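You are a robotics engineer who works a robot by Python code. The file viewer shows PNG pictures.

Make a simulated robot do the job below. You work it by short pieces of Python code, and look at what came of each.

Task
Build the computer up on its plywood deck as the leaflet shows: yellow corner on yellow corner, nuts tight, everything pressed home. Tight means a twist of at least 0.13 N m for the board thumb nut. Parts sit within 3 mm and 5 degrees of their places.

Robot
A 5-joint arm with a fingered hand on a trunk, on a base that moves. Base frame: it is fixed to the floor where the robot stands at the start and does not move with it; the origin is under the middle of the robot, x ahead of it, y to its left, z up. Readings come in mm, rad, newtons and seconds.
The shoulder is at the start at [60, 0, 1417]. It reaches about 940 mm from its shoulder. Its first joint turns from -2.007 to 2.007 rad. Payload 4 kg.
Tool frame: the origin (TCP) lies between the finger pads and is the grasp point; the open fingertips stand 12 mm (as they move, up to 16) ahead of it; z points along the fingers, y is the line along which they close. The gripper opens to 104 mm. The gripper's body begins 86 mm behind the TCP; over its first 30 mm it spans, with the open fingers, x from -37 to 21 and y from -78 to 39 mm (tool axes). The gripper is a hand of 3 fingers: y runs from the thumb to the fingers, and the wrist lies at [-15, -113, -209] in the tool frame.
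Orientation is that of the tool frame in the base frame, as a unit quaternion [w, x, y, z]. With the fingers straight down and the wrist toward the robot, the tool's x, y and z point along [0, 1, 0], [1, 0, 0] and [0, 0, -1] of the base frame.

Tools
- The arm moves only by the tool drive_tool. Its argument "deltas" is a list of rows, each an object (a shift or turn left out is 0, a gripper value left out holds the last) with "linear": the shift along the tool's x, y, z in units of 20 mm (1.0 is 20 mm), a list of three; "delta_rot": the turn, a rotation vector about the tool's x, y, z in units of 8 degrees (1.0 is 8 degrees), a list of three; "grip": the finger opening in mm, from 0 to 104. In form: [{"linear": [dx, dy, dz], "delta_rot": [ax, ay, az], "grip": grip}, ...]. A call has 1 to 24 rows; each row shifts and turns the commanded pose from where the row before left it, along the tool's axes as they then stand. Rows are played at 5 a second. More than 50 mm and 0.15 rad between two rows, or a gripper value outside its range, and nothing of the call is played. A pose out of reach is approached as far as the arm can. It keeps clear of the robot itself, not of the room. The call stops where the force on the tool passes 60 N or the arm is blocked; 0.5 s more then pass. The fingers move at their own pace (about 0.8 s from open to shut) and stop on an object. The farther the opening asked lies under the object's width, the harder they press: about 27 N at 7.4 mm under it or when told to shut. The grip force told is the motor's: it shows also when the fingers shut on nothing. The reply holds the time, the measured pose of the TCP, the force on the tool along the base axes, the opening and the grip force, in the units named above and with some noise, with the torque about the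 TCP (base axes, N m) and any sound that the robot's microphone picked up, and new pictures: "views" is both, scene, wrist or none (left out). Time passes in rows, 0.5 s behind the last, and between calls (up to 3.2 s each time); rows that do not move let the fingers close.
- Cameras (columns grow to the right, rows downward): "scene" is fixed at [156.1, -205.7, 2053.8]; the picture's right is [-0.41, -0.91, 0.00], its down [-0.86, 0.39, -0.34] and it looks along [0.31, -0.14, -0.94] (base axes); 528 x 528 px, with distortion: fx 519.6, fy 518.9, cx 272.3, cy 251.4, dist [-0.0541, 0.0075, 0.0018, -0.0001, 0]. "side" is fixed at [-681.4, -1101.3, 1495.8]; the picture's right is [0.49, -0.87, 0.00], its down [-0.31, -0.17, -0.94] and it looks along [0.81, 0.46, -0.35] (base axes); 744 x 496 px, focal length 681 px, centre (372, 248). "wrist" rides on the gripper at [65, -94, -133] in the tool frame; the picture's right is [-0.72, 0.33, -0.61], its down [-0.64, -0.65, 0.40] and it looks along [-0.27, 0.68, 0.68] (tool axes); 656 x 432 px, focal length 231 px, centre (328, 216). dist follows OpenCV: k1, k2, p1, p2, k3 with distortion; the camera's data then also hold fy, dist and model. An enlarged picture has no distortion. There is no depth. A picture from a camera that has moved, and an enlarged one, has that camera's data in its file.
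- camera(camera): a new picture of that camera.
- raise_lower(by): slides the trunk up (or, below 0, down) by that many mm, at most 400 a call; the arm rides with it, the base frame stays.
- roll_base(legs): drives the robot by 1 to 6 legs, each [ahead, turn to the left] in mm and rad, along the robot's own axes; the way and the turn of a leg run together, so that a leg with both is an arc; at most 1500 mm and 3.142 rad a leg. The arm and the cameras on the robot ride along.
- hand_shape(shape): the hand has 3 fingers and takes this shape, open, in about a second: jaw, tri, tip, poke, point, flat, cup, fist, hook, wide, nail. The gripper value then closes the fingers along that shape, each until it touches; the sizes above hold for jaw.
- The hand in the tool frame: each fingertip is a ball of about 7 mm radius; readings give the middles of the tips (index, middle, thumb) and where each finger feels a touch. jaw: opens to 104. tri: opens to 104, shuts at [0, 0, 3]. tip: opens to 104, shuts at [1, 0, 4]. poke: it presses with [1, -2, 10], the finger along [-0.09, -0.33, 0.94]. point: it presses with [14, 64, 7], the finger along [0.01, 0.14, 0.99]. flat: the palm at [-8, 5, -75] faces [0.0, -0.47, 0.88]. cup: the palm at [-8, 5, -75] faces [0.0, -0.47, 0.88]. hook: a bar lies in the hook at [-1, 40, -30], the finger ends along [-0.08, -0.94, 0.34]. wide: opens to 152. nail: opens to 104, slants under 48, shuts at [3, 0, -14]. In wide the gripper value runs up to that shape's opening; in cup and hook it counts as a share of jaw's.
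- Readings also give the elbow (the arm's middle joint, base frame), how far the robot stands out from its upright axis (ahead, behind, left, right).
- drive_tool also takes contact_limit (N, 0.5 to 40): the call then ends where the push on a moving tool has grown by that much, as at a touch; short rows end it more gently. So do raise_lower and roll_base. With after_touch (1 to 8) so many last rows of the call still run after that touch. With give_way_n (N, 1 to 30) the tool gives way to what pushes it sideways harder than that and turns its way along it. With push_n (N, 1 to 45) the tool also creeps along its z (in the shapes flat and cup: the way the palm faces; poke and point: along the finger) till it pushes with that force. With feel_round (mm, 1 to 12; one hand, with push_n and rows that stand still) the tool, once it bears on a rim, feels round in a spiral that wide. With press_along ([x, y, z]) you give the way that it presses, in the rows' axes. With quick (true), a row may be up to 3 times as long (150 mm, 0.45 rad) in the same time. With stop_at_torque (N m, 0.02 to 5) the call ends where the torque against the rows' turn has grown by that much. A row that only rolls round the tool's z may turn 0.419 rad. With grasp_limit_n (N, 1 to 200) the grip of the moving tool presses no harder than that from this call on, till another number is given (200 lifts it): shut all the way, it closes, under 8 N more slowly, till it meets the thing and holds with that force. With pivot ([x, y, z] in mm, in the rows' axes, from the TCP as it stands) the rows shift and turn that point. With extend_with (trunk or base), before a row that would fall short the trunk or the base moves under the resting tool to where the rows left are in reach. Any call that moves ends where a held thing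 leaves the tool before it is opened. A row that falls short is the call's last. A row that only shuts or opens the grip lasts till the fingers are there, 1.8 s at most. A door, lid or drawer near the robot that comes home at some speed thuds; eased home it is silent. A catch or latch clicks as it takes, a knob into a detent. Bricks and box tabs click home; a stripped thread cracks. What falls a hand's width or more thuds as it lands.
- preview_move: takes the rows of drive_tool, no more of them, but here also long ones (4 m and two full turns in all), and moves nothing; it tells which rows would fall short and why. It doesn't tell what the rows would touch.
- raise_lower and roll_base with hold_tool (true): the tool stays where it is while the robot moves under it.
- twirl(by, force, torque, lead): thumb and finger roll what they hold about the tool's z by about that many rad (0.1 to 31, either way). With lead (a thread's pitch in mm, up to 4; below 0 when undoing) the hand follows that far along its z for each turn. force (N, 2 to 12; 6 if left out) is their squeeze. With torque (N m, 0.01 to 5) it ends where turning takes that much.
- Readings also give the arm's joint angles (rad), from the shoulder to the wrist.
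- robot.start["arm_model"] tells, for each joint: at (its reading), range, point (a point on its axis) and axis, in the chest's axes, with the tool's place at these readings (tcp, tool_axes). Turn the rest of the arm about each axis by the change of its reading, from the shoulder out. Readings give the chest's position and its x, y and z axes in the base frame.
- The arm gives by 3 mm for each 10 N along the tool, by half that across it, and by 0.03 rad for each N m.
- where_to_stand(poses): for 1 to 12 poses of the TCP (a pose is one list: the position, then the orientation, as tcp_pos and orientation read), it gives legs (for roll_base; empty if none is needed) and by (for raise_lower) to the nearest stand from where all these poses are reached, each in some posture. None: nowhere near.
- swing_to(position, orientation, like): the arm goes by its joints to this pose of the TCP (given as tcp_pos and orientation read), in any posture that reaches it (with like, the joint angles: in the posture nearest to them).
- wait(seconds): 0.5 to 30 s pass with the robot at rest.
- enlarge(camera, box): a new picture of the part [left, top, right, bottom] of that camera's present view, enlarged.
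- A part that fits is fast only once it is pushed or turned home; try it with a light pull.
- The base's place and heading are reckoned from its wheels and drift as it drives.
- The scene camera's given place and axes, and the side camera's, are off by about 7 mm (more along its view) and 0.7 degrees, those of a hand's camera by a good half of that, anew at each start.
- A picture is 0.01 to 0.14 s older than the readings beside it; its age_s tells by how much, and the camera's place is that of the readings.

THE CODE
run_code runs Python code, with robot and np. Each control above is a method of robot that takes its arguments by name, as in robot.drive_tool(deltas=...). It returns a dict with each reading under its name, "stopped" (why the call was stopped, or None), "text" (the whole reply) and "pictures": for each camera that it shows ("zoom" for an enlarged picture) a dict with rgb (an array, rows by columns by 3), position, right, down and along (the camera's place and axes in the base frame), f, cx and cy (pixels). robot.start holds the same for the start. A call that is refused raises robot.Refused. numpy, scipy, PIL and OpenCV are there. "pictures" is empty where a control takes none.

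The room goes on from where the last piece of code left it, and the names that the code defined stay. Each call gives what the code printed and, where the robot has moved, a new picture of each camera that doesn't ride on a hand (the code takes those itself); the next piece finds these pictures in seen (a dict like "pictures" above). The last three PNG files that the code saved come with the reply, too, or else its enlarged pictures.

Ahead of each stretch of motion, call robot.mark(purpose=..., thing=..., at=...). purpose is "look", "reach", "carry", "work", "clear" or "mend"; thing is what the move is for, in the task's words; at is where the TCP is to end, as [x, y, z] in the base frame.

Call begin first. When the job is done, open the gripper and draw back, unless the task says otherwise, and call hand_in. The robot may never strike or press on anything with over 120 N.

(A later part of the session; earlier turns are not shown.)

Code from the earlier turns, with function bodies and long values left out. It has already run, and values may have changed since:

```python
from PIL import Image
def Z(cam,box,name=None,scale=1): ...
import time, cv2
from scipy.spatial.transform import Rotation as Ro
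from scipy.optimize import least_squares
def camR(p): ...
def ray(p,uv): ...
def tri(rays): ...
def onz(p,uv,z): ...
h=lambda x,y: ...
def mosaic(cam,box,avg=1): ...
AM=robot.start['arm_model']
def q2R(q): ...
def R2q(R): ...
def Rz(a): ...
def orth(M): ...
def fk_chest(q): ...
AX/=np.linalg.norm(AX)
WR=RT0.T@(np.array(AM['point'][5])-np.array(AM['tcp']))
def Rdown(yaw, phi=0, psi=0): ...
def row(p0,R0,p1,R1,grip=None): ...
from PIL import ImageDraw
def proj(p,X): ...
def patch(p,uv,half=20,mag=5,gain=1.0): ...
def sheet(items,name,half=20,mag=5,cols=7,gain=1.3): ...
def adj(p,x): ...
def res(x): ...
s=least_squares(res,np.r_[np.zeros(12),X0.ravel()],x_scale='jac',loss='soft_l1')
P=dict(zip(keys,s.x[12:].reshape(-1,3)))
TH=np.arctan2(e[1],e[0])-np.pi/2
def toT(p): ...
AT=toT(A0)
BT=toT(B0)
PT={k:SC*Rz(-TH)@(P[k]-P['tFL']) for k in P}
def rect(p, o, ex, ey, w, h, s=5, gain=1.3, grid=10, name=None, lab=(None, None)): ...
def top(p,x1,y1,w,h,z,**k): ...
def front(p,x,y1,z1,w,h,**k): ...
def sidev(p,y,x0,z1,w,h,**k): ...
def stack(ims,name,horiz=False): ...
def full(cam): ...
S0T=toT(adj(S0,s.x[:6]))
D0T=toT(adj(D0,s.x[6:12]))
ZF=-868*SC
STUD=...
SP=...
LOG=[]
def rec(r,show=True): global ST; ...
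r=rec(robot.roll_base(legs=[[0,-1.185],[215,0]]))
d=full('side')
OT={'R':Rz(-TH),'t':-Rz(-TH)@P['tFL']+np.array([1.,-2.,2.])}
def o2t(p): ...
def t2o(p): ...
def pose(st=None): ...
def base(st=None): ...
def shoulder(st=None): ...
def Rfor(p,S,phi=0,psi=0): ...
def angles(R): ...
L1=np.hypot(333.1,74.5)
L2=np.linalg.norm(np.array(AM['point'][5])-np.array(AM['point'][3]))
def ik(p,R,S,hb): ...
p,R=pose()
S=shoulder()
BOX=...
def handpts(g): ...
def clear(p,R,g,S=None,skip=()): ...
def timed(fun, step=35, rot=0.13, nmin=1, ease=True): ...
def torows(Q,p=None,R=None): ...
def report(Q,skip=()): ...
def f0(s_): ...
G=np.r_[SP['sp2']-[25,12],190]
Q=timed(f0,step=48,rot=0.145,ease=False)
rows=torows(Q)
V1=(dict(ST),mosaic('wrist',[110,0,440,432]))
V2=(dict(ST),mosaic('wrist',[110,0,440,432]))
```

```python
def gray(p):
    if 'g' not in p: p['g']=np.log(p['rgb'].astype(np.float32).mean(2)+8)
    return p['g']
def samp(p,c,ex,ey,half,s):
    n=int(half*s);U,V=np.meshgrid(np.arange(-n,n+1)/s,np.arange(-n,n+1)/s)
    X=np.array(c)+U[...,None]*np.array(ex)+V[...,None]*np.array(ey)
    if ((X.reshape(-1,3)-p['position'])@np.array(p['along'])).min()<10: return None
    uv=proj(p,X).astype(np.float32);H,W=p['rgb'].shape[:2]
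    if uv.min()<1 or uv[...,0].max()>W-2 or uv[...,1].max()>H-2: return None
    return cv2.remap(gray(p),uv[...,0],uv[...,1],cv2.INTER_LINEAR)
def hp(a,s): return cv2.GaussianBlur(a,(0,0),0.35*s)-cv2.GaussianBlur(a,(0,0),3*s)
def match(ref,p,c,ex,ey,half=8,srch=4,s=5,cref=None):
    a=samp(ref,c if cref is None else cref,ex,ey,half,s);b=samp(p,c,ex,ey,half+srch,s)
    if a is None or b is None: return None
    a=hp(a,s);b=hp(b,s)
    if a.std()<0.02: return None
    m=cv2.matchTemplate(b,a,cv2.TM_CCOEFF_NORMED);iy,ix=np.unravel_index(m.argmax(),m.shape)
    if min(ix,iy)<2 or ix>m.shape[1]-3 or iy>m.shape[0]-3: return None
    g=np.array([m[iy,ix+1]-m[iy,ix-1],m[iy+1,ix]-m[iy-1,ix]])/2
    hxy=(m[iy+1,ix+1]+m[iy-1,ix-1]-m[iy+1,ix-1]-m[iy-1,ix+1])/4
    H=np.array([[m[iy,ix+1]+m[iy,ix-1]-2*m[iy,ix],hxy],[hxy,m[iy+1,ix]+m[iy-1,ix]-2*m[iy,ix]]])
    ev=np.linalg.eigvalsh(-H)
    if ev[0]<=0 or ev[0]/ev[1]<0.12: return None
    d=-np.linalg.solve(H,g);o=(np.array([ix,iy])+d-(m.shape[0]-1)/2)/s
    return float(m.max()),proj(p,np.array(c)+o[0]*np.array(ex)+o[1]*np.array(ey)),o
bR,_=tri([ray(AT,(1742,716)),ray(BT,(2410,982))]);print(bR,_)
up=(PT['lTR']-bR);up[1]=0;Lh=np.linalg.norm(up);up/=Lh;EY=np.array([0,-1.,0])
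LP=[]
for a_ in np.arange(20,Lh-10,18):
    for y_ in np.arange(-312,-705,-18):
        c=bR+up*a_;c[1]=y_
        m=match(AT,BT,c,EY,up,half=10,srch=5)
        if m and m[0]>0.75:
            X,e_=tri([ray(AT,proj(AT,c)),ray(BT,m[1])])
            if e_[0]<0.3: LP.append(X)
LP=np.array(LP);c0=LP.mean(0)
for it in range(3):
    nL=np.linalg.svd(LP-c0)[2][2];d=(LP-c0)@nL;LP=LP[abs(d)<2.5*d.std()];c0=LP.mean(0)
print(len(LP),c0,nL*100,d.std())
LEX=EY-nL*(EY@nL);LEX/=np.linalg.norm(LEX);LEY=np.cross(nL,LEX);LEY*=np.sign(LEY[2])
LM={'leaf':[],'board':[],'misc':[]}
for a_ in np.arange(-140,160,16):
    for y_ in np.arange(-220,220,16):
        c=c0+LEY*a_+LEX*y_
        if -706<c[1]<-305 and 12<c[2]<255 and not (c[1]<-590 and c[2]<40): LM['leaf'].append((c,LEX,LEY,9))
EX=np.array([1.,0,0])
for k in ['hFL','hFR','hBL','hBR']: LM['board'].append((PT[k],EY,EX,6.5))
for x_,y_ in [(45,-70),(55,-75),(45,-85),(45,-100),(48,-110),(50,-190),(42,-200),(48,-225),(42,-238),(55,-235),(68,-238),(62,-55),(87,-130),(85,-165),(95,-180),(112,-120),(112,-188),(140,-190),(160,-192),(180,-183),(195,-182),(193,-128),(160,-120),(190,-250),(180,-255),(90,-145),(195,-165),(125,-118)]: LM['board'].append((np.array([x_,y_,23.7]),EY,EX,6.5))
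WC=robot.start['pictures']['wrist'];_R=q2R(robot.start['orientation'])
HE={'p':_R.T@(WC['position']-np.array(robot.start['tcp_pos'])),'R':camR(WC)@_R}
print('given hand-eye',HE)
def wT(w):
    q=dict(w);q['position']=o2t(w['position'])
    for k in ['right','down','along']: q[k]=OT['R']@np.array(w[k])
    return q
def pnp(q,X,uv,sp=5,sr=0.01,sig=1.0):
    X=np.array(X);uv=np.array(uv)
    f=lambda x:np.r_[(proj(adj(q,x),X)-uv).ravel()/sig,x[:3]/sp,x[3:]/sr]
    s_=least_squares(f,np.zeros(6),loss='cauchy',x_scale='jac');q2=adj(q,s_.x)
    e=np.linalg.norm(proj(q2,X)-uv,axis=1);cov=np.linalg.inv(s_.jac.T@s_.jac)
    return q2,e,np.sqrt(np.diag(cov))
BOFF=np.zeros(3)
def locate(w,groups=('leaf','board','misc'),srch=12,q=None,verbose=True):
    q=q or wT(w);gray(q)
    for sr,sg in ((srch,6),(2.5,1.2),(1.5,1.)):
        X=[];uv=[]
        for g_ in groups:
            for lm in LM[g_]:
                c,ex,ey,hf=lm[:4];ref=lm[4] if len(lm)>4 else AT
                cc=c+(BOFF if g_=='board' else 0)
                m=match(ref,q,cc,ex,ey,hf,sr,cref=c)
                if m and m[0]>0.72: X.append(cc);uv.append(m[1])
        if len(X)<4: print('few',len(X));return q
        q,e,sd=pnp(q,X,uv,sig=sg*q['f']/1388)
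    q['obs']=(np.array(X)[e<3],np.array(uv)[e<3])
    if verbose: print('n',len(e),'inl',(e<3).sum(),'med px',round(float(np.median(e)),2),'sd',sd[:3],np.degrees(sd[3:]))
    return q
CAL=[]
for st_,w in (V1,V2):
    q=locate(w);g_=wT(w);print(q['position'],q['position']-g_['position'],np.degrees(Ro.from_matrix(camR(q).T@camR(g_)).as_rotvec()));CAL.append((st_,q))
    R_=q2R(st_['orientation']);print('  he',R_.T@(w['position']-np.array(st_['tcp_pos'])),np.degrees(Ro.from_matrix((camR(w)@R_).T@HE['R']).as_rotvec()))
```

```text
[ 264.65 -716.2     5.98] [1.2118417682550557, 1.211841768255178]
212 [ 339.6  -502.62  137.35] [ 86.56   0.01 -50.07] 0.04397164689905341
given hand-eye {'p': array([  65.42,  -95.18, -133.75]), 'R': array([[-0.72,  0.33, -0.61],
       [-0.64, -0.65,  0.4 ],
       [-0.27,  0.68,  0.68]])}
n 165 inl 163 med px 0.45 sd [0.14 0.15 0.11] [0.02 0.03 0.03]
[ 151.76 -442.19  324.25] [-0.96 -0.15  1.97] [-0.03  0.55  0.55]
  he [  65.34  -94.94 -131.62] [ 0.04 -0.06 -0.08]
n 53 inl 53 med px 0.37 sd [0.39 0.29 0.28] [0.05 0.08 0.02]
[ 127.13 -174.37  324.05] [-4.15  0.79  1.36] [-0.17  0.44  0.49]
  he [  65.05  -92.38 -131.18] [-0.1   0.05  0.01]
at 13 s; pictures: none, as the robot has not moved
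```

```python
XS,XD=s.x[:6].copy(),s.x[6:12].copy()
def sideT(p): return toT(adj(p,XD))
def sceneT(p): return toT(adj(p,XS))
def look(cam,X,avg=1,size=1):
    # six-times picture centred on a table point
    ref={'side':D0T,'scene':S0T}[cam];W,H={'scene':(528,528),'side':(744,496)}[cam]
    uv=proj(ref,X)
    if cam=='scene':
        v=(uv-[ref['cx'],ref['cy']])/ref['f'];uv=v*(1-0.0541*(v@v))*ref['f']+[ref['cx'],ref['cy']]
    w_,h_=W/12*size,H/12*size;u=np.clip(uv[0],w_,W-w_);v=np.clip(uv[1],h_,H-h_)
    if size==1:
        T=[Z(cam,[u-w_,v-h_,u+w_,v+h_]) for i in range(avg)];p=dict(T[0]);p['rgb']=np.mean([t['rgb'] for t in T],0).astype(np.uint8)
    else: p=mosaic(cam,[u-w_,v-h_,u+w_,v+h_],avg)
    return sideT(p) if cam=='side' else sceneT(p)
def circ(c,r,n=(0,0,1),k=48):
    n=np.array(n,float);n/=np.linalg.norm(n);a=np.cross(n,[0.3,0.5,0.81]);a/=np.linalg.norm(a);b=np.cross(n,a)
    t=np.linspace(0,2*np.pi,k+1)[:,None];return np.array(c)+r*(np.cos(t)*a+np.sin(t)*b)
def ball(p,c,r=7): return circ(c,r,np.array(c)-p['position'])
def view(p,X,half=100,mag=3,lines=(),gain=1.5,gam=0.75,dots=True,col=None):
    uv=proj(p,X);a=patch(p,uv,half,mag);im=Image.fromarray((255*((a/255.*gain).clip(0,1))**gam).astype(np.uint8));d=ImageDraw.Draw(im);n=2*half*mag
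    for i,L in enumerate(lines):
        w=(proj(p,L)-uv)*mag+n/2;c=[(255,0,255),(0,255,255),(255,255,0),(0,255,0)][(i%4) if col is None else col]
        if dots and len(L)>12:
            for x,y in w: d.ellipse([x-.8,y-.8,x+.8,y+.8],fill=c)
        else: d.line([tuple(x) for x in w],fill=c)
    return im
NHE={'p':np.array([65.3,-94.2,-132.4]),'R':orth(HE['R'])}
def toolfrom(q,he):
    R=camR(q).T@he['R'];return np.array(q['position'])-R@he['p'],R
q=CAL[1][1];pt,Rt=toolfrom(q,NHE);print(pt,np.degrees(angles(Rt)))
tips=np.array(ST['fingertips'])[[0,2]];TT=pt+tips@Rt.T
sd=look('side',pt+[0,0,40],avg=2)
stack([view(q,TT.mean(0),200,2,[ball(q,t) for t in TT],gain=2.5),view(sd,TT.mean(0)+[0,0,25],100,4,[ball(sd,t) for t in TT],gain=2.5)],'a.png',True)
```

```text
[ 240.48 -187.52  191.21] [28.17  0.08  0.21]
at 13 s; pictures: a.png
```

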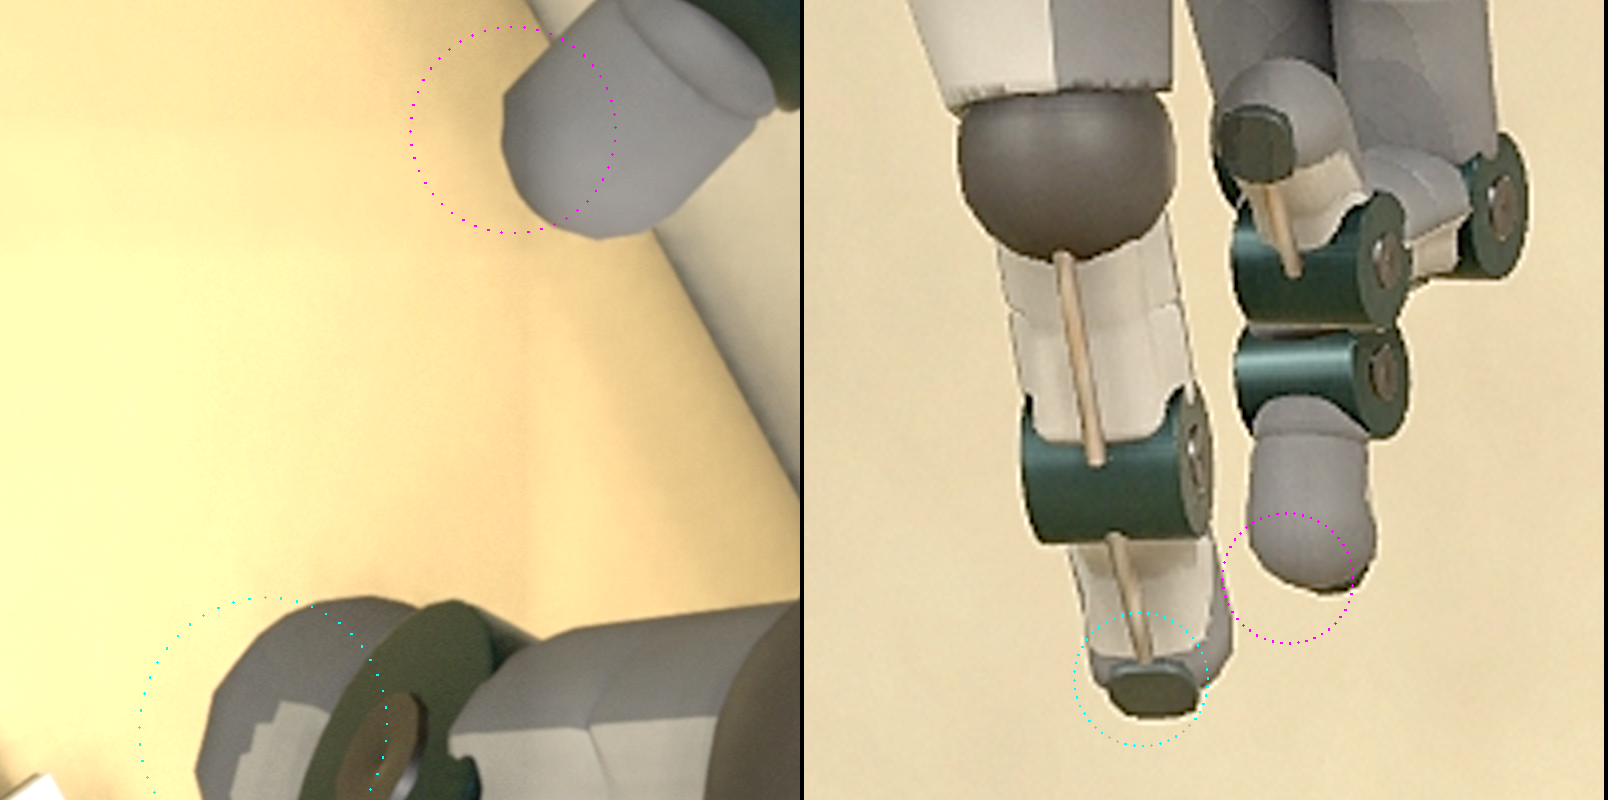

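```python
uvw=proj(q,TT.mean(0));uvs=proj(sd,TT.mean(0)+[0,0,25])
X,e_=tri([ray(q,uvw+(np.array([603,138])-400)/2),ray(sd,uvs+(np.array([1311-804,530])-400)/4)]);print(X,e_,Rt.T@(X-TT[0]))
robot.mark(purpose='reach',thing='spacer',at=[float(x) for x in t2o(np.r_[SP['sp2'],12])])
rec(robot.raise_lower(by=-120))
def wmos(box=(180,170,420,400),avg=1): return mosaic('wrist',list(box),avg)
w=wmos((110,130,440,432));q=locate(w);CAL.append((dict(ST),q));q['given']=w
for (st_,q_),(_,w_) in zip(CAL[:2],(V1,V2)): q_['given']=w_
g_=wT(w);print(q['position'],q['position']-g_['position'],np.degrees(Ro.from_matrix(camR(q).T@camR(g_)).as_rotvec()))
pt,Rt=toolfrom(q,NHE);print(pt,np.degrees(angles(Rt)),pose()[0])
tips=np.array(ST['fingertips'])[[0,2]];TT=pt+tips@Rt.T
sd=look('side',pt+[0,0,-10],avg=2)
stack([view(q,TT.mean(0),200,2,[ball(q,t) for t in TT],gain=1.7),view(sd,TT.mean(0)+[0,0,-20],100,4,[ball(sd,t) for t in TT],gain=1.7)],'a.png',True)
```

```text
[ 261.13 -180.11  193.33] [0.21602831268655004, 0.21602831268658512] [-3.32 -0.71 -5.9 ]
time_s: 15.4
tcp_pos: [681.7, -77.2, 939.1]
orientation: [0.001, 0.603, 0.798, 0.002]
force: [-0.3, -0.4, -0.2]
moment: [-0.03, 0.01, -0.02]
finger_gap: 34.1
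grip_force: 0.0
shape: tip
fingertips: [[0.1, 22.4, 3.7], [-9.0, -4.6, -47.9], [-0.3, -24.1, 2.9]]
joint angles: [-1.47, 0.993, 0.0, 1.703, 0.0, -0.206, 0.0]
elbow: [393.6, -173.0, 1453.3]
trunk travel left (down, up): [-810.0, 180.0]
robot x, y, heading: [79.9, -201.3, -1.191]
stands out: [286.0, 286.0, 654.0, 326.0]
chest position: [80.2, -201.6, 1296.7]
chest axes: [[0.3692, -0.9293, 0.0], [0.9293, 0.3692, -0.0002], [0.0002, 0.0001, 1.0]]
n 16 inl 16 med px 0.5 sd [0.46 0.3  0.27] [0.08 0.15 0.03]
[ 126.31 -174.3   204.78] [-3.36  0.99  0.89] [-0.14  0.36  0.48]
[ 239.91 -187.27   72.13] [28.2   0.08  0.09] [ 245.28 -189.15   73.39]
at 15 s; pictures: scene, side, a.png
```

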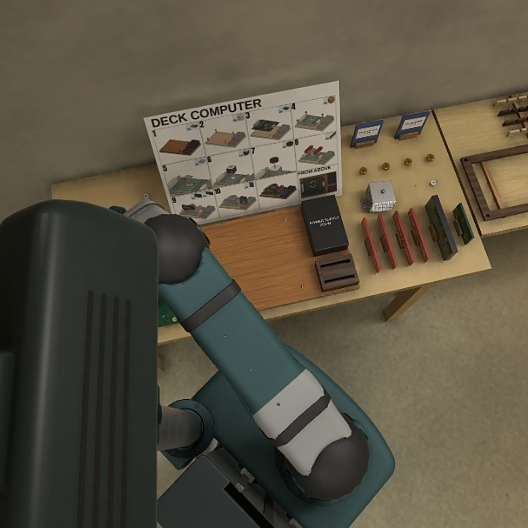

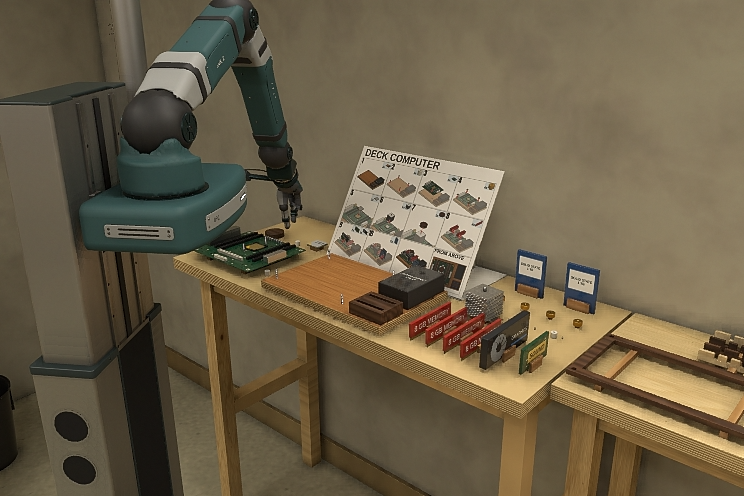

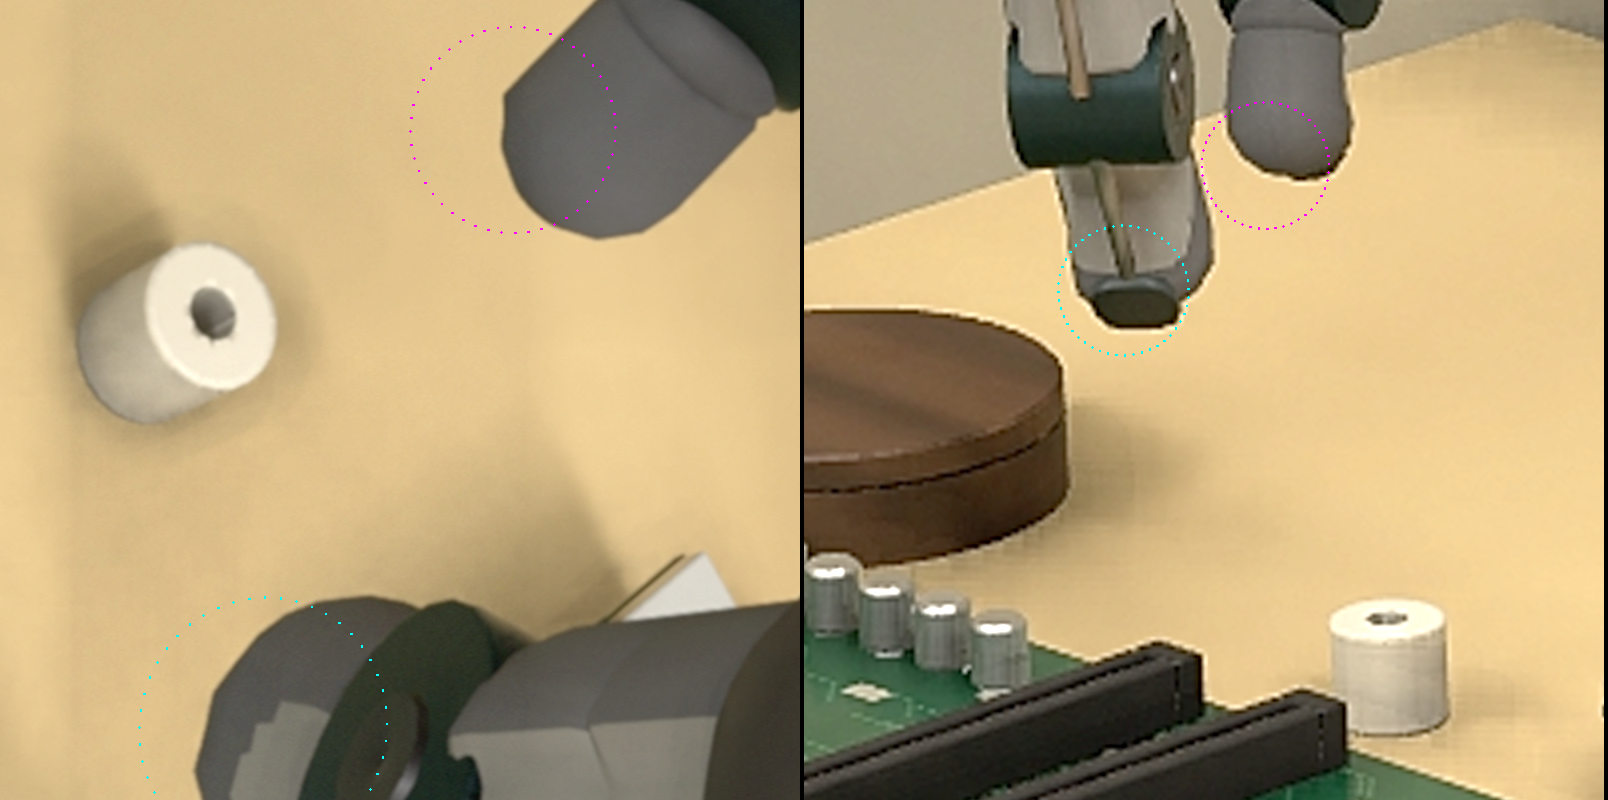

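```python
def toolo(w):
    R=camR(w).T@NHE['R'];return np.array(w['position'])-R@NHE['p'],R
def camfrom(w,p,R,he=None):
    he=he or THE;q=dict(w);q['position']=p+R@he['p'];q['right'],q['down'],q['along']=he['R']@R.T;return q
uvw=proj(q,TT.mean(0));uvs=proj(sd,TT.mean(0)+[0,0,-20])
BALL=[(2,tips[0],uvw+(np.array([603,138])-400)/2,sd,uvs+(np.array([1289-804,118])-400)/4)]
OT0=dict(OT)
def calres(x):
    he={'p':NHE['p']+x[:3],'R':Ro.from_rotvec(x[3:6]).as_matrix()@NHE['R']}
    Rt_=Ro.from_rotvec(x[9:12]).as_matrix()@OT0['R'];t_=OT0['t']+x[6:9];r_=[];C=[]
    for i,(st_,q_) in enumerate(CAL):
        p_,R_=toolo(q_['given']);p_=Rt_@p_+t_+x[12+3*i:15+3*i];R_=Rt_@R_;c=camfrom(q_,p_,R_,he);C.append((c,p_,R_))
        r_.append((proj(c,q_['obs'][0])-q_['obs'][1]).ravel()/max(0.6,0.1*np.sqrt(len(q_['obs'][0]))))
    for i,tp,uw,sd_,us in BALL:
        c,p_,R_=C[i];X=p_+R_@tp;r_+=[(proj(c,X)-uw)/2,(proj(sd_,X)-us)/0.7]
    r_+=[x[:3]/5,x[3:6]/0.008,x[9:11]/0.002,x[12:]/0.3]
    return np.concatenate(r_)
sc_=least_squares(calres,np.zeros(12+3*len(CAL)),x_scale='jac');x=sc_.x
print(sc_.cost,len(sc_.fun),x[:3],np.degrees(x[3:6]),x[6:9],np.degrees(x[9:12]),x[12:],sc_.fun[-21:])
print(np.sqrt(np.diag(np.linalg.inv(sc_.jac.T@sc_.jac)))[:12]*np.r_[1,1,1,57,57,57,1,1,1,57,57,57])
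THE={'p':NHE['p']+x[:3],'R':Ro.from_rotvec(x[3:6]).as_matrix()@NHE['R']}
OT={'R':Rz(x[11])@OT0['R'],'t':OT0['t']+x[6:9]}
print(toolfrom(q,THE)[0],o2t(toolo(w)[0]),np.degrees(angles(toolfrom(q,THE)[1])),np.degrees(angles(OT['R']@toolo(w)[1])),OT['t'])
```

```text
65.22159725044843 485 [2.63 1.19 5.87] [-0.05  0.27  0.32] [-8.4  -4.52  9.91] [-0.06  0.26  0.14] [-0.02 -0.35  0.31 -0.75 -0.02  0.01  0.78  0.37 -0.32] [-0.35  0.61 -0.35 -0.43  0.53  0.24  1.17 -0.1   0.6   0.69 -0.48  2.29 -0.08 -1.15  1.04 -2.51 -0.07  0.04  2.59  1.22 -1.08]
[0.25 0.36 0.32 0.05 0.04 0.05 0.77 1.04 0.62 0.04 0.04 0.07]
[ 240.43 -190.57   78.34] [ 235.44 -191.81   81.83] [27.84  0.11 -0.13] [27.85  0.04 -0.29] [-446.15 -258.05 -855.8 ]
at 15 s; pictures: none, as the robot has not moved
```

```python
def calres2(x):
    return np.r_[calres(x),x[9:11]/1e-5]
sc_=least_squares(calres2,np.zeros(12+3*len(CAL)),x_scale='jac');x=sc_.x
print(sc_.cost,x[:3],np.degrees(x[3:6]),x[6:9],np.degrees(x[9:12]),x[12:])
THE={'p':NHE['p']+x[:3],'R':Ro.from_rotvec(x[3:6]).as_matrix()@NHE['R']}
OT={'R':Rz(x[11])@OT0['R'],'t':OT0['t']+x[6:9]}
print(toolfrom(q,THE)[0],o2t(toolo(w)[0]),np.degrees(angles(toolfrom(q,THE)[1])),np.degrees(angles(OT['R']@toolo(w)[1])),OT['t'])
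CUR={}
def sense():
    w_=full('wrist');CUR['w']=w_;CUR['o']=toolo(w_);return w_
def pose(st=None):
    return o2t(CUR['o'][0]),OT['R']@CUR['o'][1]
def wT(w):
    p_,R_=toolo(w);return camfrom(w,o2t(p_),OT['R']@R_)
def rec(r,show=False):
    global ST
    ST=r;sense();LOG.append({k:v for k,v in r.items() if k!='pictures'});LOG[-1]['o']=CUR['o']
    if show: print(r['text'])
    else:
        std=('time_s','tcp_pos','orientation','force:','moment','finger_gap','grip_force','shape','fingertips','joint angles','elbow','joints allow','trunk travel','robot x','stands out','chest')
        ex=[l for l in r['text'].split('\n') if not l.startswith(std)]
        p_,R_=pose();print('T',p_,'ypp',np.degrees(angles(R_)),'F',OT['R']@np.array(r['force']),'gap',r['finger_gap'],'gf',r['grip_force'],*ex)
    return r
sense();print(pose()[0],shoulder())
def path(W,g=None,tilt=None,step=35,rot=0.12,rad=25,nmin=1,ease=True,gspan=(0,.8),tspan=(0,.9)):
    # W: table points; corners rounded; tilt=(phi,psi) at the end; g: opening at the end
    p0,R0=pose();S=shoulder();a0=angles(R0)[1:];a1=a0 if tilt is None else np.array(tilt,float);g0=ST['finger_gap']
    W=[p0]+[np.array(w_,float) for w_ in W];C=[W[0]]
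    for i in range(1,len(W)-1):
        u=W[i-1]-W[i];v=W[i+1]-W[i];ra=min(rad,np.linalg.norm(u)*(.5 if i>1 else .6));rb=min(rad,np.linalg.norm(v)*(.5 if i<len(W)-2 else .6))
        A=W[i]+u/np.linalg.norm(u)*ra;B=W[i]+v/np.linalg.norm(v)*rb
        C+=[(1-t)**2*A+2*t*(1-t)*W[i]+t*t*B for t in np.linspace(0,1,12)]
    C=np.array(C+[W[-1]]);L=np.r_[0,np.cumsum(np.linalg.norm(np.diff(C,axis=0),axis=1)+1e-9)];L/=L[-1]
    dR=Ro.from_matrix(Rfor(p0,S,*a0).T@R0).as_rotvec()
    def f(s_):
        p_=np.array([np.interp(s_,L,C[:,k]) for k in range(3)]);k=np.clip((s_-tspan[0])/(tspan[1]-tspan[0]),0,1);k=k*k*(3-2*k)
        gg=None if g is None else g0+(g-g0)*np.clip((s_-gspan[0])/(gspan[1]-gspan[0]),0,1)
        if g is not None and abs(g-g0)<12: gg=g if s_>=gspan[0] else None
        return p_,Rfor(p_,S,*(a0+(a1-a0)*k))@Ro.from_rotvec(dR).as_matrix(),gg
    return timed(f,step,rot,nmin,ease)
def run(Q,hold=0,**kw):
    rows=torows(Q)+[{}]*hold
    n=int(np.ceil(len(rows)/24));k=int(np.ceil(len(rows)/n))
    for i in range(0,len(rows),k):
        r=rec(robot.drive_tool(deltas=rows[i:i+k],**kw))
        if r['stopped']: break
    return r
def mark(purpose,thing,X): robot.mark(purpose=purpose,thing=thing,at=[round(float(x),1) for x in t2o(X)])
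Q=path([np.r_[SP['sp2'],55],np.r_[SP['sp2'],26]],tilt=(0,0),g=26);report(Q)
print(robot.preview_move(deltas=torows(Q))['text'])
```

```text
87.94508600943801 [2.86 1.71 5.57] [0.14 0.35 0.36] [-3.97 -4.23  6.63] [-0.    0.    0.19] [-0.04 -0.42  0.53 -0.59  0.14 -0.17  0.63  0.28 -0.36]
[ 240.43 -190.63   78.3 ] [ 239.79 -190.8    78.56] [27.9   0.15 -0.33] [27.91  0.04 -0.29] [-441.73 -257.76 -859.08]
[ 239.79 -190.8    78.56] [-287.93 -488.12  437.62]
rows 4 clear (14.7, 'table', 0, 3) | q (array([-1.47,  1.03,  1.47, -0.19,  0.  ]), array([-1.46,  1.18,  1.65, -0.15,  0.  ]), 564)
every row is in reach
fingertips at the last pose, as now bent (base frame): [[738.0, -67.0, 881.0], [714.0, -83.0, 932.0], [692.0, -79.0, 882.0]]
at 15 s; pictures: scene, side
```

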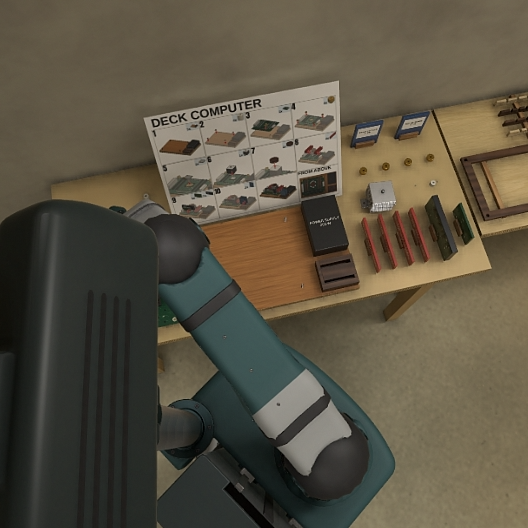

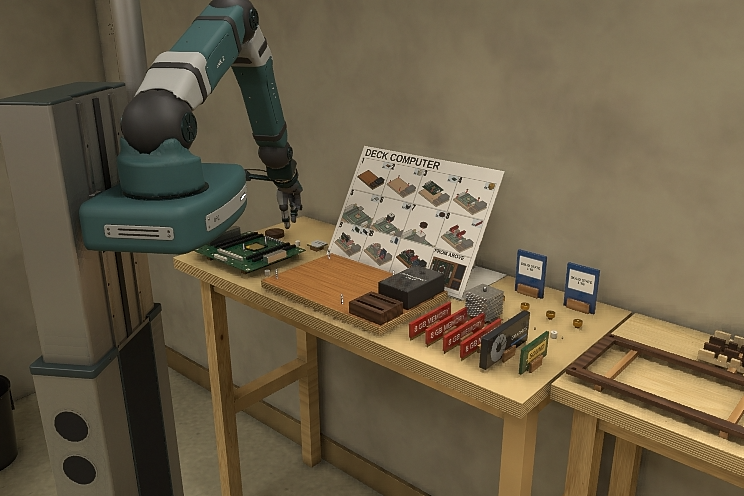

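```python
mark('reach','spacer',np.r_[SP['sp2'],11])
run(Q)
def cyl(c,r,z0,z1): return [circ([c[0],c[1],z0],r),circ([c[0],c[1],z1],r)]
def tipsT(p=None,R=None):
    if p is None: p,R=pose()
    return p+np.array(ST['fingertips'])@R.T
w=wmos((150,170,400,432));q=locate(w,srch=3);q['given']=w;CAL.append((dict(ST),q))
pt,Rt=toolfrom(q,THE);print(pt,pose()[0],ST['fingertips'])
g_=wT(w);TT=tipsT();sd=look('side',pt)
stack([view(g_,pt+[0,0,-6],160,2.5,[ball(g_,t) for t in TT[[0,2]]]+cyl(SP['sp2'],6.5,0,12),gain=1.5),view(sd,pt,80,5,[ball(sd,t) for t in TT[[0,2]]],gain=1.5)],'a.png',True)
```

```text
T [ 272.91 -177.82   24.31] ypp [27.51  0.08  0.25] F [0.11 0.43 0.6 ] gap 26.7 gf 0.0
few 3
[ 273.31 -178.35   25.17] [ 272.91 -177.82   24.31] [[-0.4, 19.8, 3.9], [-9.0, -4.6, -47.9], [0.3, -19.8, 3.0]]
Traceback (most recent call last):
  File "code22", line 11, in <module>
    stack([view(g_,pt+[0,0,-6],160,2.5,[ball(g_,t) for t in TT[[0,2]]]+cyl(SP['sp2'],6.5,0,12),gain=1.5),view(sd,pt,80,5,[ball(sd,t) for t in TT[[0,2]]],gain=1.5)],'a.png',True)
           ~~~~^^^^^^^^^^^^^^^^^^^^^^^^^^^^^^^^^^^^^^^^^^^^^^^^^^^^^^^^^^^^^^^^^^^^^^^^^^^^^^^^^^^^^^^^^
  File "code18", line 21, in view
    uv=proj(p,X);a=patch(p,uv,half,mag);im=Image.fromarray((255*((a/255.*gain).clip(0,1))**gam).astype(np.uint8));d=ImageDraw.Draw(im);n=2*half*mag
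                   ~~~~~^^^^^^^^^^^^^^^
  File "code8", line 9, in patch
    im=cv2.warpAffine(p['rgb'],M,(n,n),flags=cv2.INTER_CUBIC)
cv2.error: OpenCV(4.12.0) :-1: error: (-5:Bad argument) in function 'warpAffine'
> Overload resolution failed:
>  - Can't parse 'dsize'. Sequence item with index 0 has a wrong type
>  - Can't parse 'dsize'. Sequence item with index 0 has a wrong type
at 17 s; pictures: scene, side, 191_zoom.png, 192_zoom.png, 193_zoom.png
```

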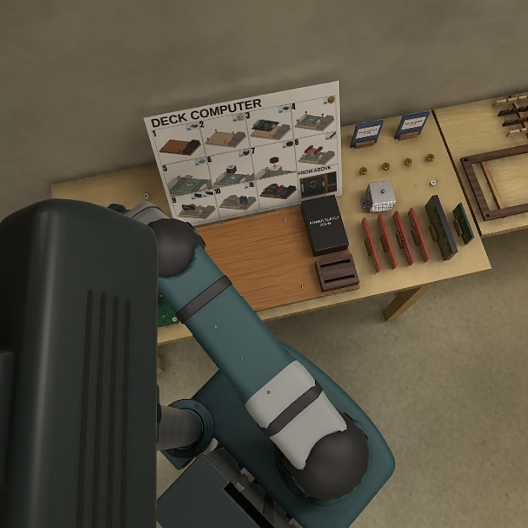

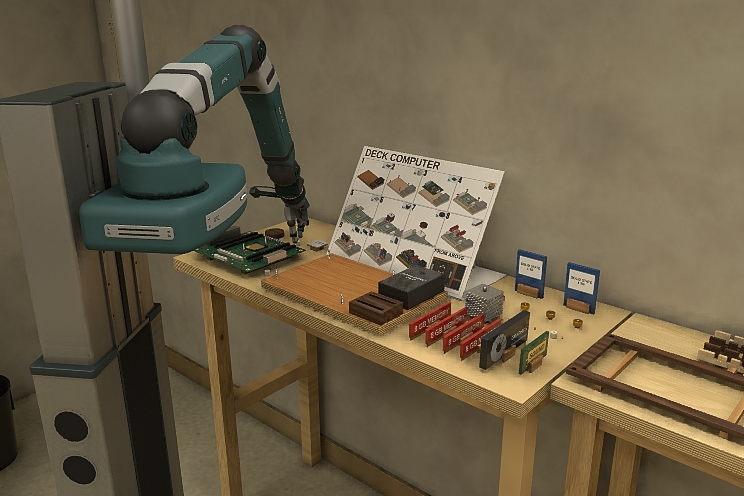

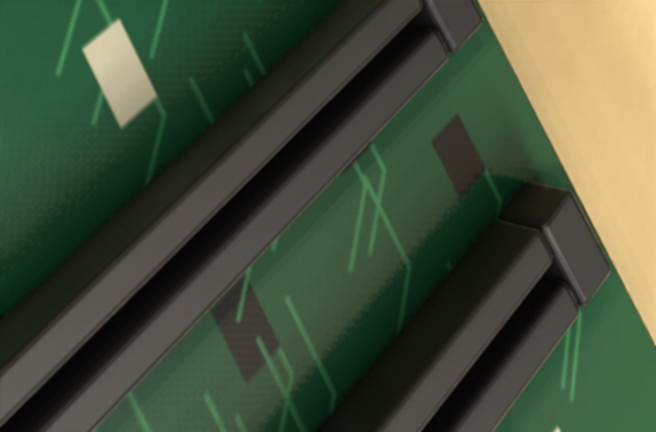

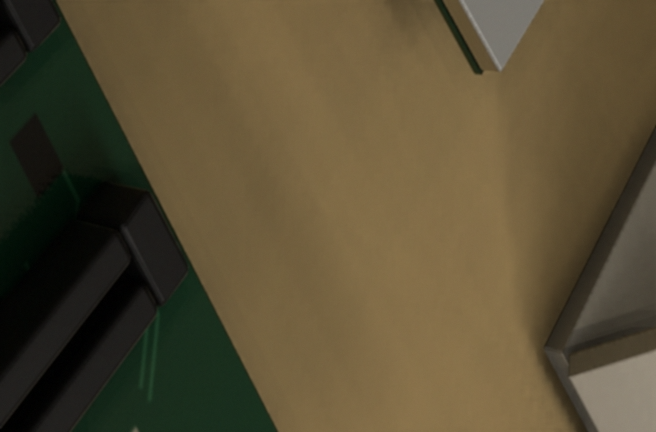

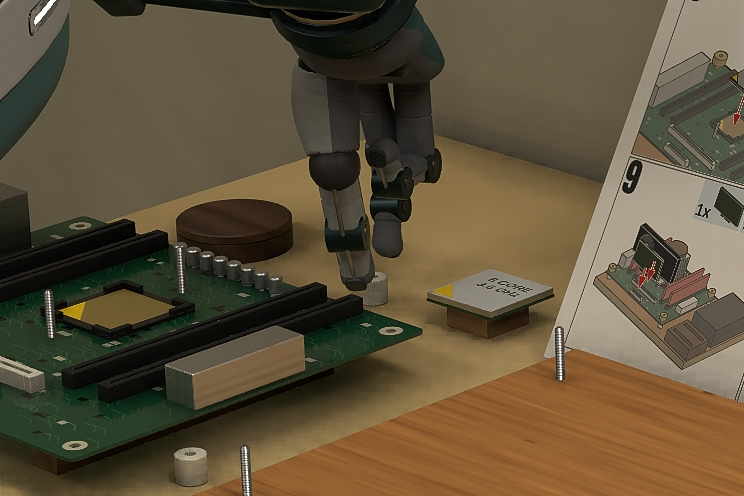

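```python
CAL.pop()
def patch(p,uv,half=20,mag=5,gain=1.0):
    n=int(2*half*mag)
    M=np.array([[mag,0,n/2-mag*uv[0]],[0,mag,n/2-mag*uv[1]]],float)
    im=cv2.warpAffine(p['rgb'],M,(n,n),flags=cv2.INTER_CUBIC)
    return (im.astype(np.float32)*gain).clip(0,255).astype(np.uint8)
stack([view(g_,pt+[0,0,-6],160,2,[ball(g_,t) for t in TT[[0,2]]]+cyl(SP['sp2'],6.5,0,12),gain=1.5),view(sd,pt,80,4,[ball(sd,t) for t in TT[[0,2]]],gain=1.5)],'a.png',True)
```

```text
at 17 s; pictures: a.png
```

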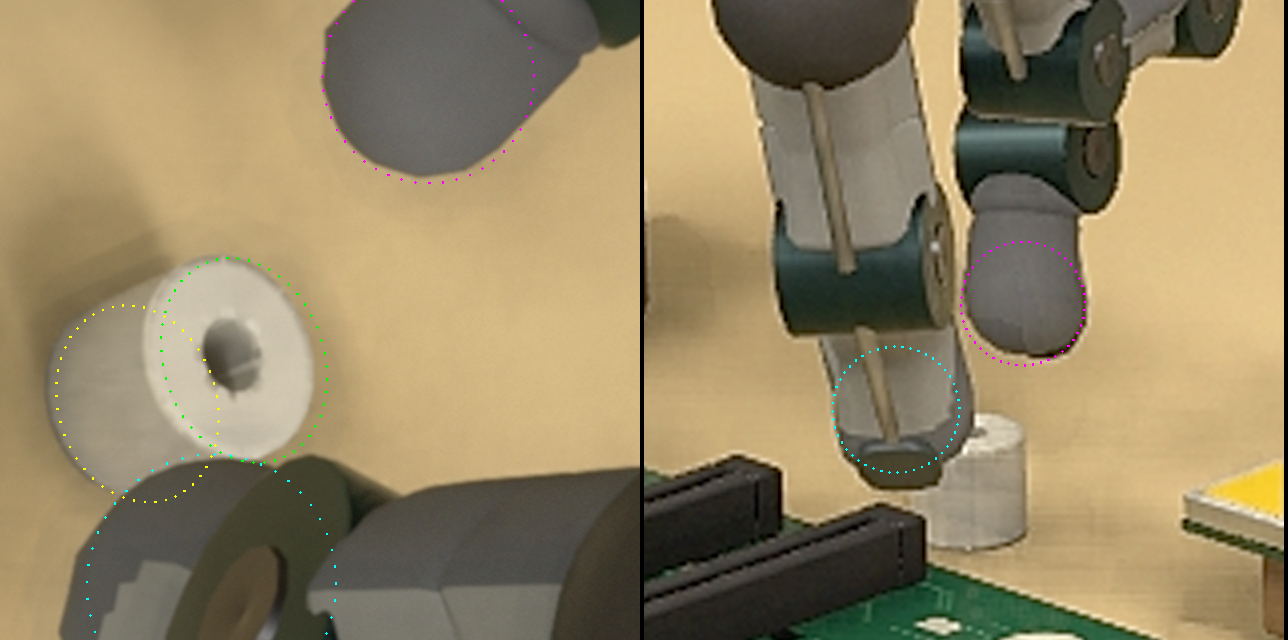

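```python
def shift(d,n=1,g=None):
    p0,R0=pose();S=shoulder();a0=angles(R0)[1:];dR=Rfor(p0,S,*a0).T@R0
    return [(p0+np.array(d,float)*(i+1)/n,Rfor(p0+np.array(d,float)*(i+1)/n,S,*a0)@dR,g) for i in range(n)]
def grip(g,**kw): return rec(robot.drive_tool(deltas=[{'grip':float(g)}],**kw))
OT['t']=OT['t']+(pt-pose()[0])
r=run(shift([-0.5,-0.2,-10],2)+shift([-0.5,-0.2,-18],9)[5:],contact_limit=2.5);print(r['text'])
```

```text
T [ 273.89 -179.27   14.17] ypp [27.41  0.04  0.16] F [-0.41  0.01  0.7 ] gap 27.2 gf 0.0 touch: [[3.4, 21.7, 12.1], -, -] stopped in row 5: the force on the tool changed by as much as was asked; the commanded pose now lies on the row's line, as far along as the tool got
time_s: 18.8
tcp_pos: [715.6, -72.2, 872.8]
orientation: [-0.001, 0.607, 0.795, -0.002]
force: [-0.4, 0.1, 0.7]
moment: [0.0, -0.03, 0.0]
finger_gap: 27.2
grip_force: 0.0
shape: tip
fingertips: [[-0.4, 19.8, 3.9], [-9.0, -4.6, -47.9], [0.0, -20.8, 3.1]]
touch: [[3.4, 21.7, 12.1], -, -]
joint angles: [-1.461, 1.216, 0.0, 1.449, 0.0, -0.166, 0.002]
elbow: [422.5, -168.7, 1378.5]
joints allow a turn about the tool's z of: [0.0, 0.0]
trunk travel left (down, up): [-810.0, 180.0]
robot x, y, heading: [79.9, -201.3, -1.191]
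stands out: [286.0, 286.0, 685.0, 326.0]
chest position: [80.2, -201.6, 1296.8]
chest axes: [[0.3692, -0.9293, 0.0001], [0.9293, 0.3692, -0.0002], [0.0002, 0.0001, 1.0]]
stopped in row 5: the force on the tool changed by as much as was asked; the commanded pose now lies on the row's line, as far along as the tool got
at 19 s; pictures: scene, side
```

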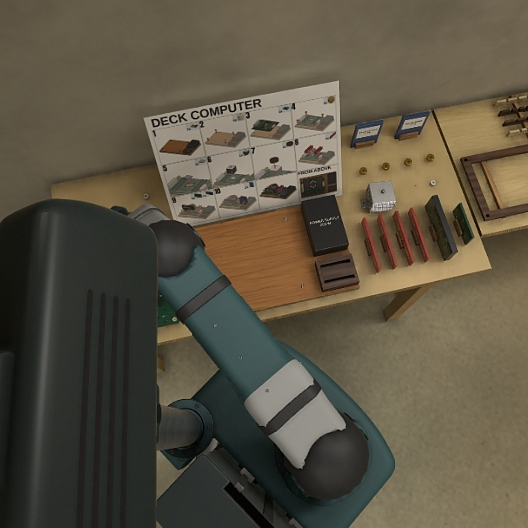

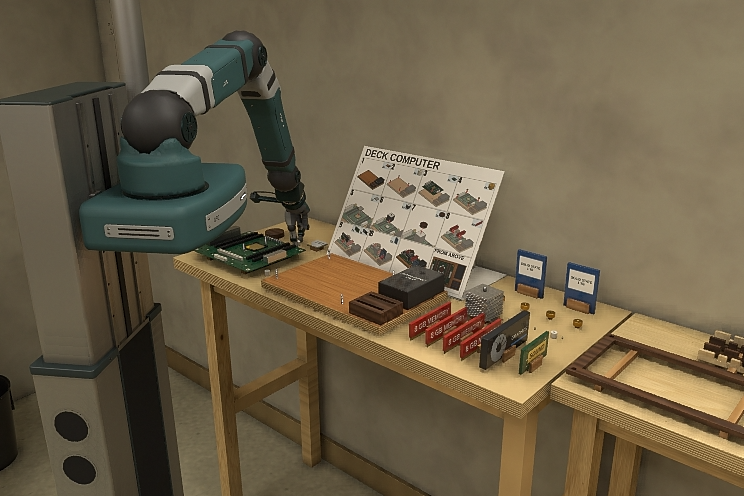

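```python
def wz(X,avg=1,q=None):
    # six-times wrist picture centred on a table point
    uv=proj(wT(CUR['w']),X);u=np.clip(uv[0],55,601);v=np.clip(uv[1],36,396)
    T=[Z('wrist',[u-54.667,v-36,u+54.667,v+36]) for i in range(avg)];p=dict(T[0]);p['rgb']=np.mean([t['rgb'] for t in T],0).astype(np.uint8)
    return wT(p)
pt=pose()[0];g_=wz(pt+[0,0,-4]);TT=tipsT();sd=look('side',pt,avg=2)
stack([view(g_,pt+[0,0,-6],160,2,[ball(g_,t) for t in TT[[0,2]]]+cyl(SP['sp2'],6.5,0,12),gain=1.5),view(sd,pt,64,5,[ball(sd,t) for t in TT[[0,2]]],gain=1.5)],'a.png',True)
for l in LOG[-5:]: print(np.array(l['tcp_pos'])-l['o'][0] if 'o' in l else None)
```

```text
None
None
None
[-1.29 -2.41  2.1 ]
[-0.36 -0.3   0.41]
at 19 s; pictures: a.png
```

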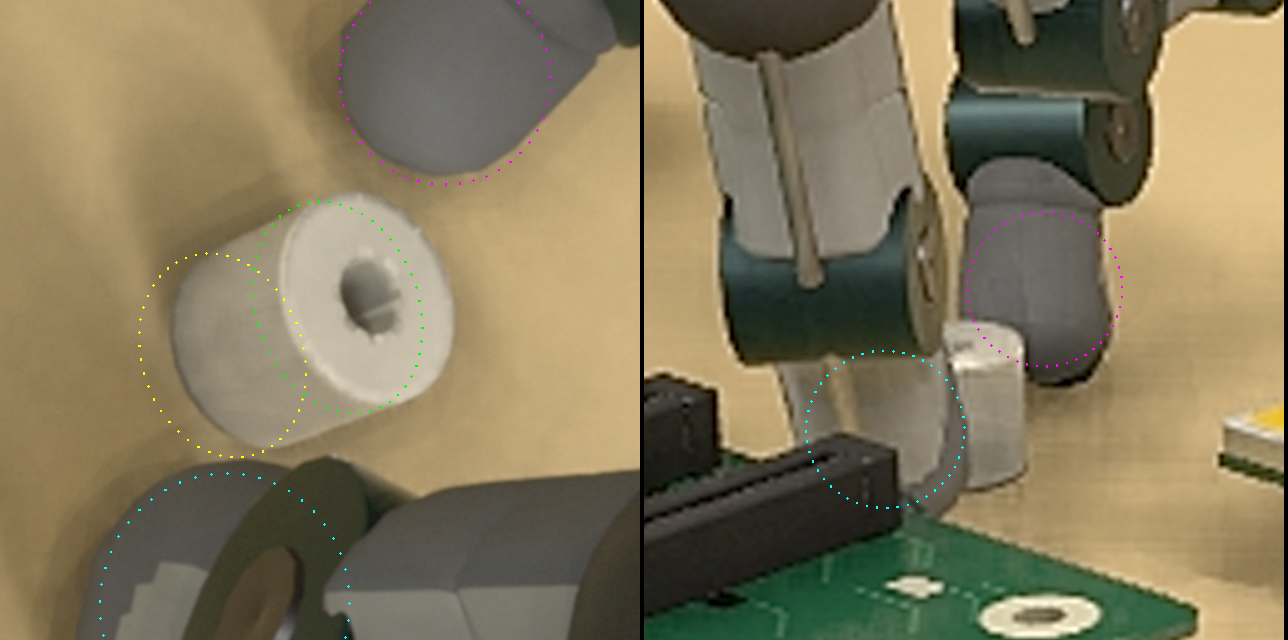

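```python
def fko(st,ch=None):
    p_,R_=fk_chest(st['joint angles']);x,y,h=st['robot x, y, heading'];a=st['chest axes'][0];h=np.arctan2(a[1],a[0])
    z=st['chest position'][2]
    return np.array([x,y,z])+Rz(h)@p_,Rz(h)@R_
rowsx=[(st_,toolfrom(q_,THE),toolo(q_['given'])) for st_,q_ in CAL]+[(LOG[-2],toolfrom(q,THE),LOG[-2]['o'])]
w=wmos((100,130,420,432));q5=locate(w,srch=3);rowsx.append((LOG[-1],toolfrom(q5,THE),LOG[-1]['o']))
for st_,(pt_,Rt_),(pg,Rg) in rowsx:
    pf,Rf=fko(st_);print(pt_,'fk',o2t(pf)-pt_,'cam',o2t(pg)-pt_,'tcp',o2t(st_['tcp_pos'])-pt_,'rot',np.degrees(Ro.from_matrix(OT['R']@Rf@Rt_.T).as_rotvec()),np.degrees(Ro.from_matrix(OT['R']@Rg@Rt_.T).as_rotvec()),st_['chest position'][2])
```

```text
n 4 inl 4 med px 0.54 sd [1.2  1.09 0.42] [0.49 0.59 0.15]
[ 238.08 -518.12  197.49] fk [ 0.23 -1.43  1.67] cam [0.15 0.   0.11] tcp [ 0.88 -0.09  0.88] rot [-0.02 -0.12 -0.04] [ 0.01 -0.12 -0.06] 1416.9
[ 241.01 -190.88  197.39] fk [-1.1  -0.52  1.92] cam [ 0.72 -0.45  0.78] tcp [-1.15 -1.27  1.89] rot [-0.15 -0.03  0.06] [-0.08 -0.1  -0.  ] 1416.9
[ 240.43 -190.63   78.3 ] fk [ 0.03 -0.47  1.94] cam [-0.24 -0.7   1.11] tcp [ 1.05 -0.96  2.57] rot [-0.13 -0.08  0.03] [-0.11 -0.02  0.01] 1296.7
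[ 273.31 -178.35   25.17] fk [ 0.27 -1.66  1.96] cam [ 0.  0. -0.] tcp [-0.76 -2.63  2.1 ] rot [ 0.   -0.05 -0.1 ] [-0.01  0.02  0.09] 1296.8
[ 273.31 -178.89   11.59] fk [-0.05 -1.26  2.48] cam [ 0.57 -0.37  2.58] tcp [ 0.28 -0.74  2.99] rot [-0.38 -0.32 -0.08] [-0.39 -0.35  0.01] 1296.8
at 19 s; pictures: 218_zoom.png, 219_zoom.png, 220_zoom.png
```

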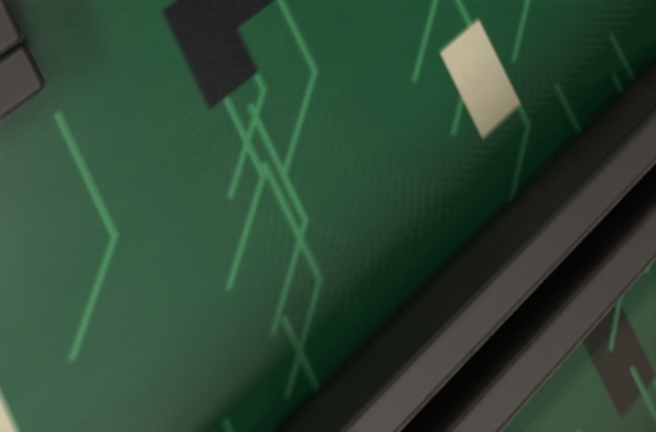

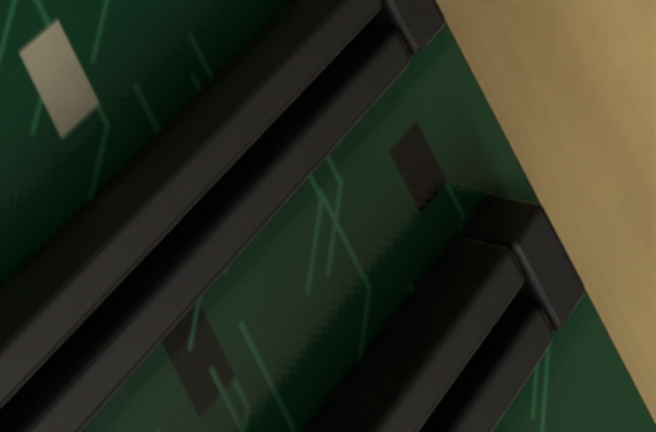

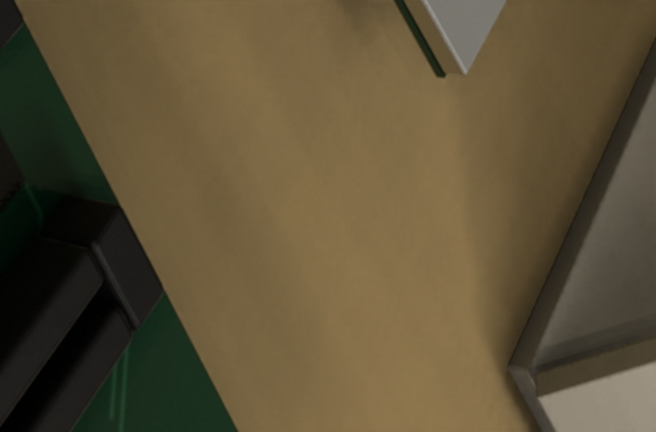

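```python
OT['t']=OT['t']-np.array([0,-1.1,1.9])
def sense():
    CUR['w']=full('wrist');CUR['o']=fko(ST)
def wT(w):
    return camfrom(w,*pose())
def tiny(): Image.new('RGB',(8,8)).save('t.png')
sense();print(pose()[0])
r=grip(0,grasp_limit_n=15);print(r['fingertips'])
mark('carry','spacer',np.r_[STUD['BL'],34])
Q=path([np.r_[SP['sp2'],80],np.r_[STUD['BL'],80],np.r_[STUD['BL'],63]],tilt=(0,0),rad=40);report(Q[1:])
if 9<r['finger_gap']<15:
    run(Q)
    pt=pose()[0];g_=wz(pt+[0,0,-12],avg=2);TT=tipsT();sd=look('side',pt,avg=2)
    L=cyl(pt,6.5,pt[2]-12.1,pt[2]-.1)+cyl(STUD['BL'],2,21.4,43.5)
    stack([view(g_,pt+[0,0,-16],200,2,L,gain=1.5),view(sd,pt+[0,0,-14],66,6,L,gain=1.5)],'a.png',True)
```

```text
[ 273.26 -179.05   12.17]
T [ 272.83 -179.38   11.85] ypp [27.41 -0.    0.24] F [ 0.64 -0.58 -0.3 ] gap 11.3 gf 9.3 mean force: [0.41, 0.06, 1.31]
[[1.6, 4.1, 1.3], [-8.9, -3.9, -49.4], [0.8, -6.5, 1.4]]
rows 8 clear (30.3, 'deck', 0, 7) | q (array([-1.46,  0.9 ,  1.54, -0.42,  0.  ]), array([-1.22,  1.09,  1.99, -0.13,  0.  ]), 550)
T [ 272.91 -179.34   11.93] ypp [27.41 -0.    0.29] F [0.45 0.3  0.2 ] gap 0.2 gf 10.9 stopped in row 1: the held thing left the tool; the commanded pose is now the measured one
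at 21 s; pictures: scene, side, a.png
```

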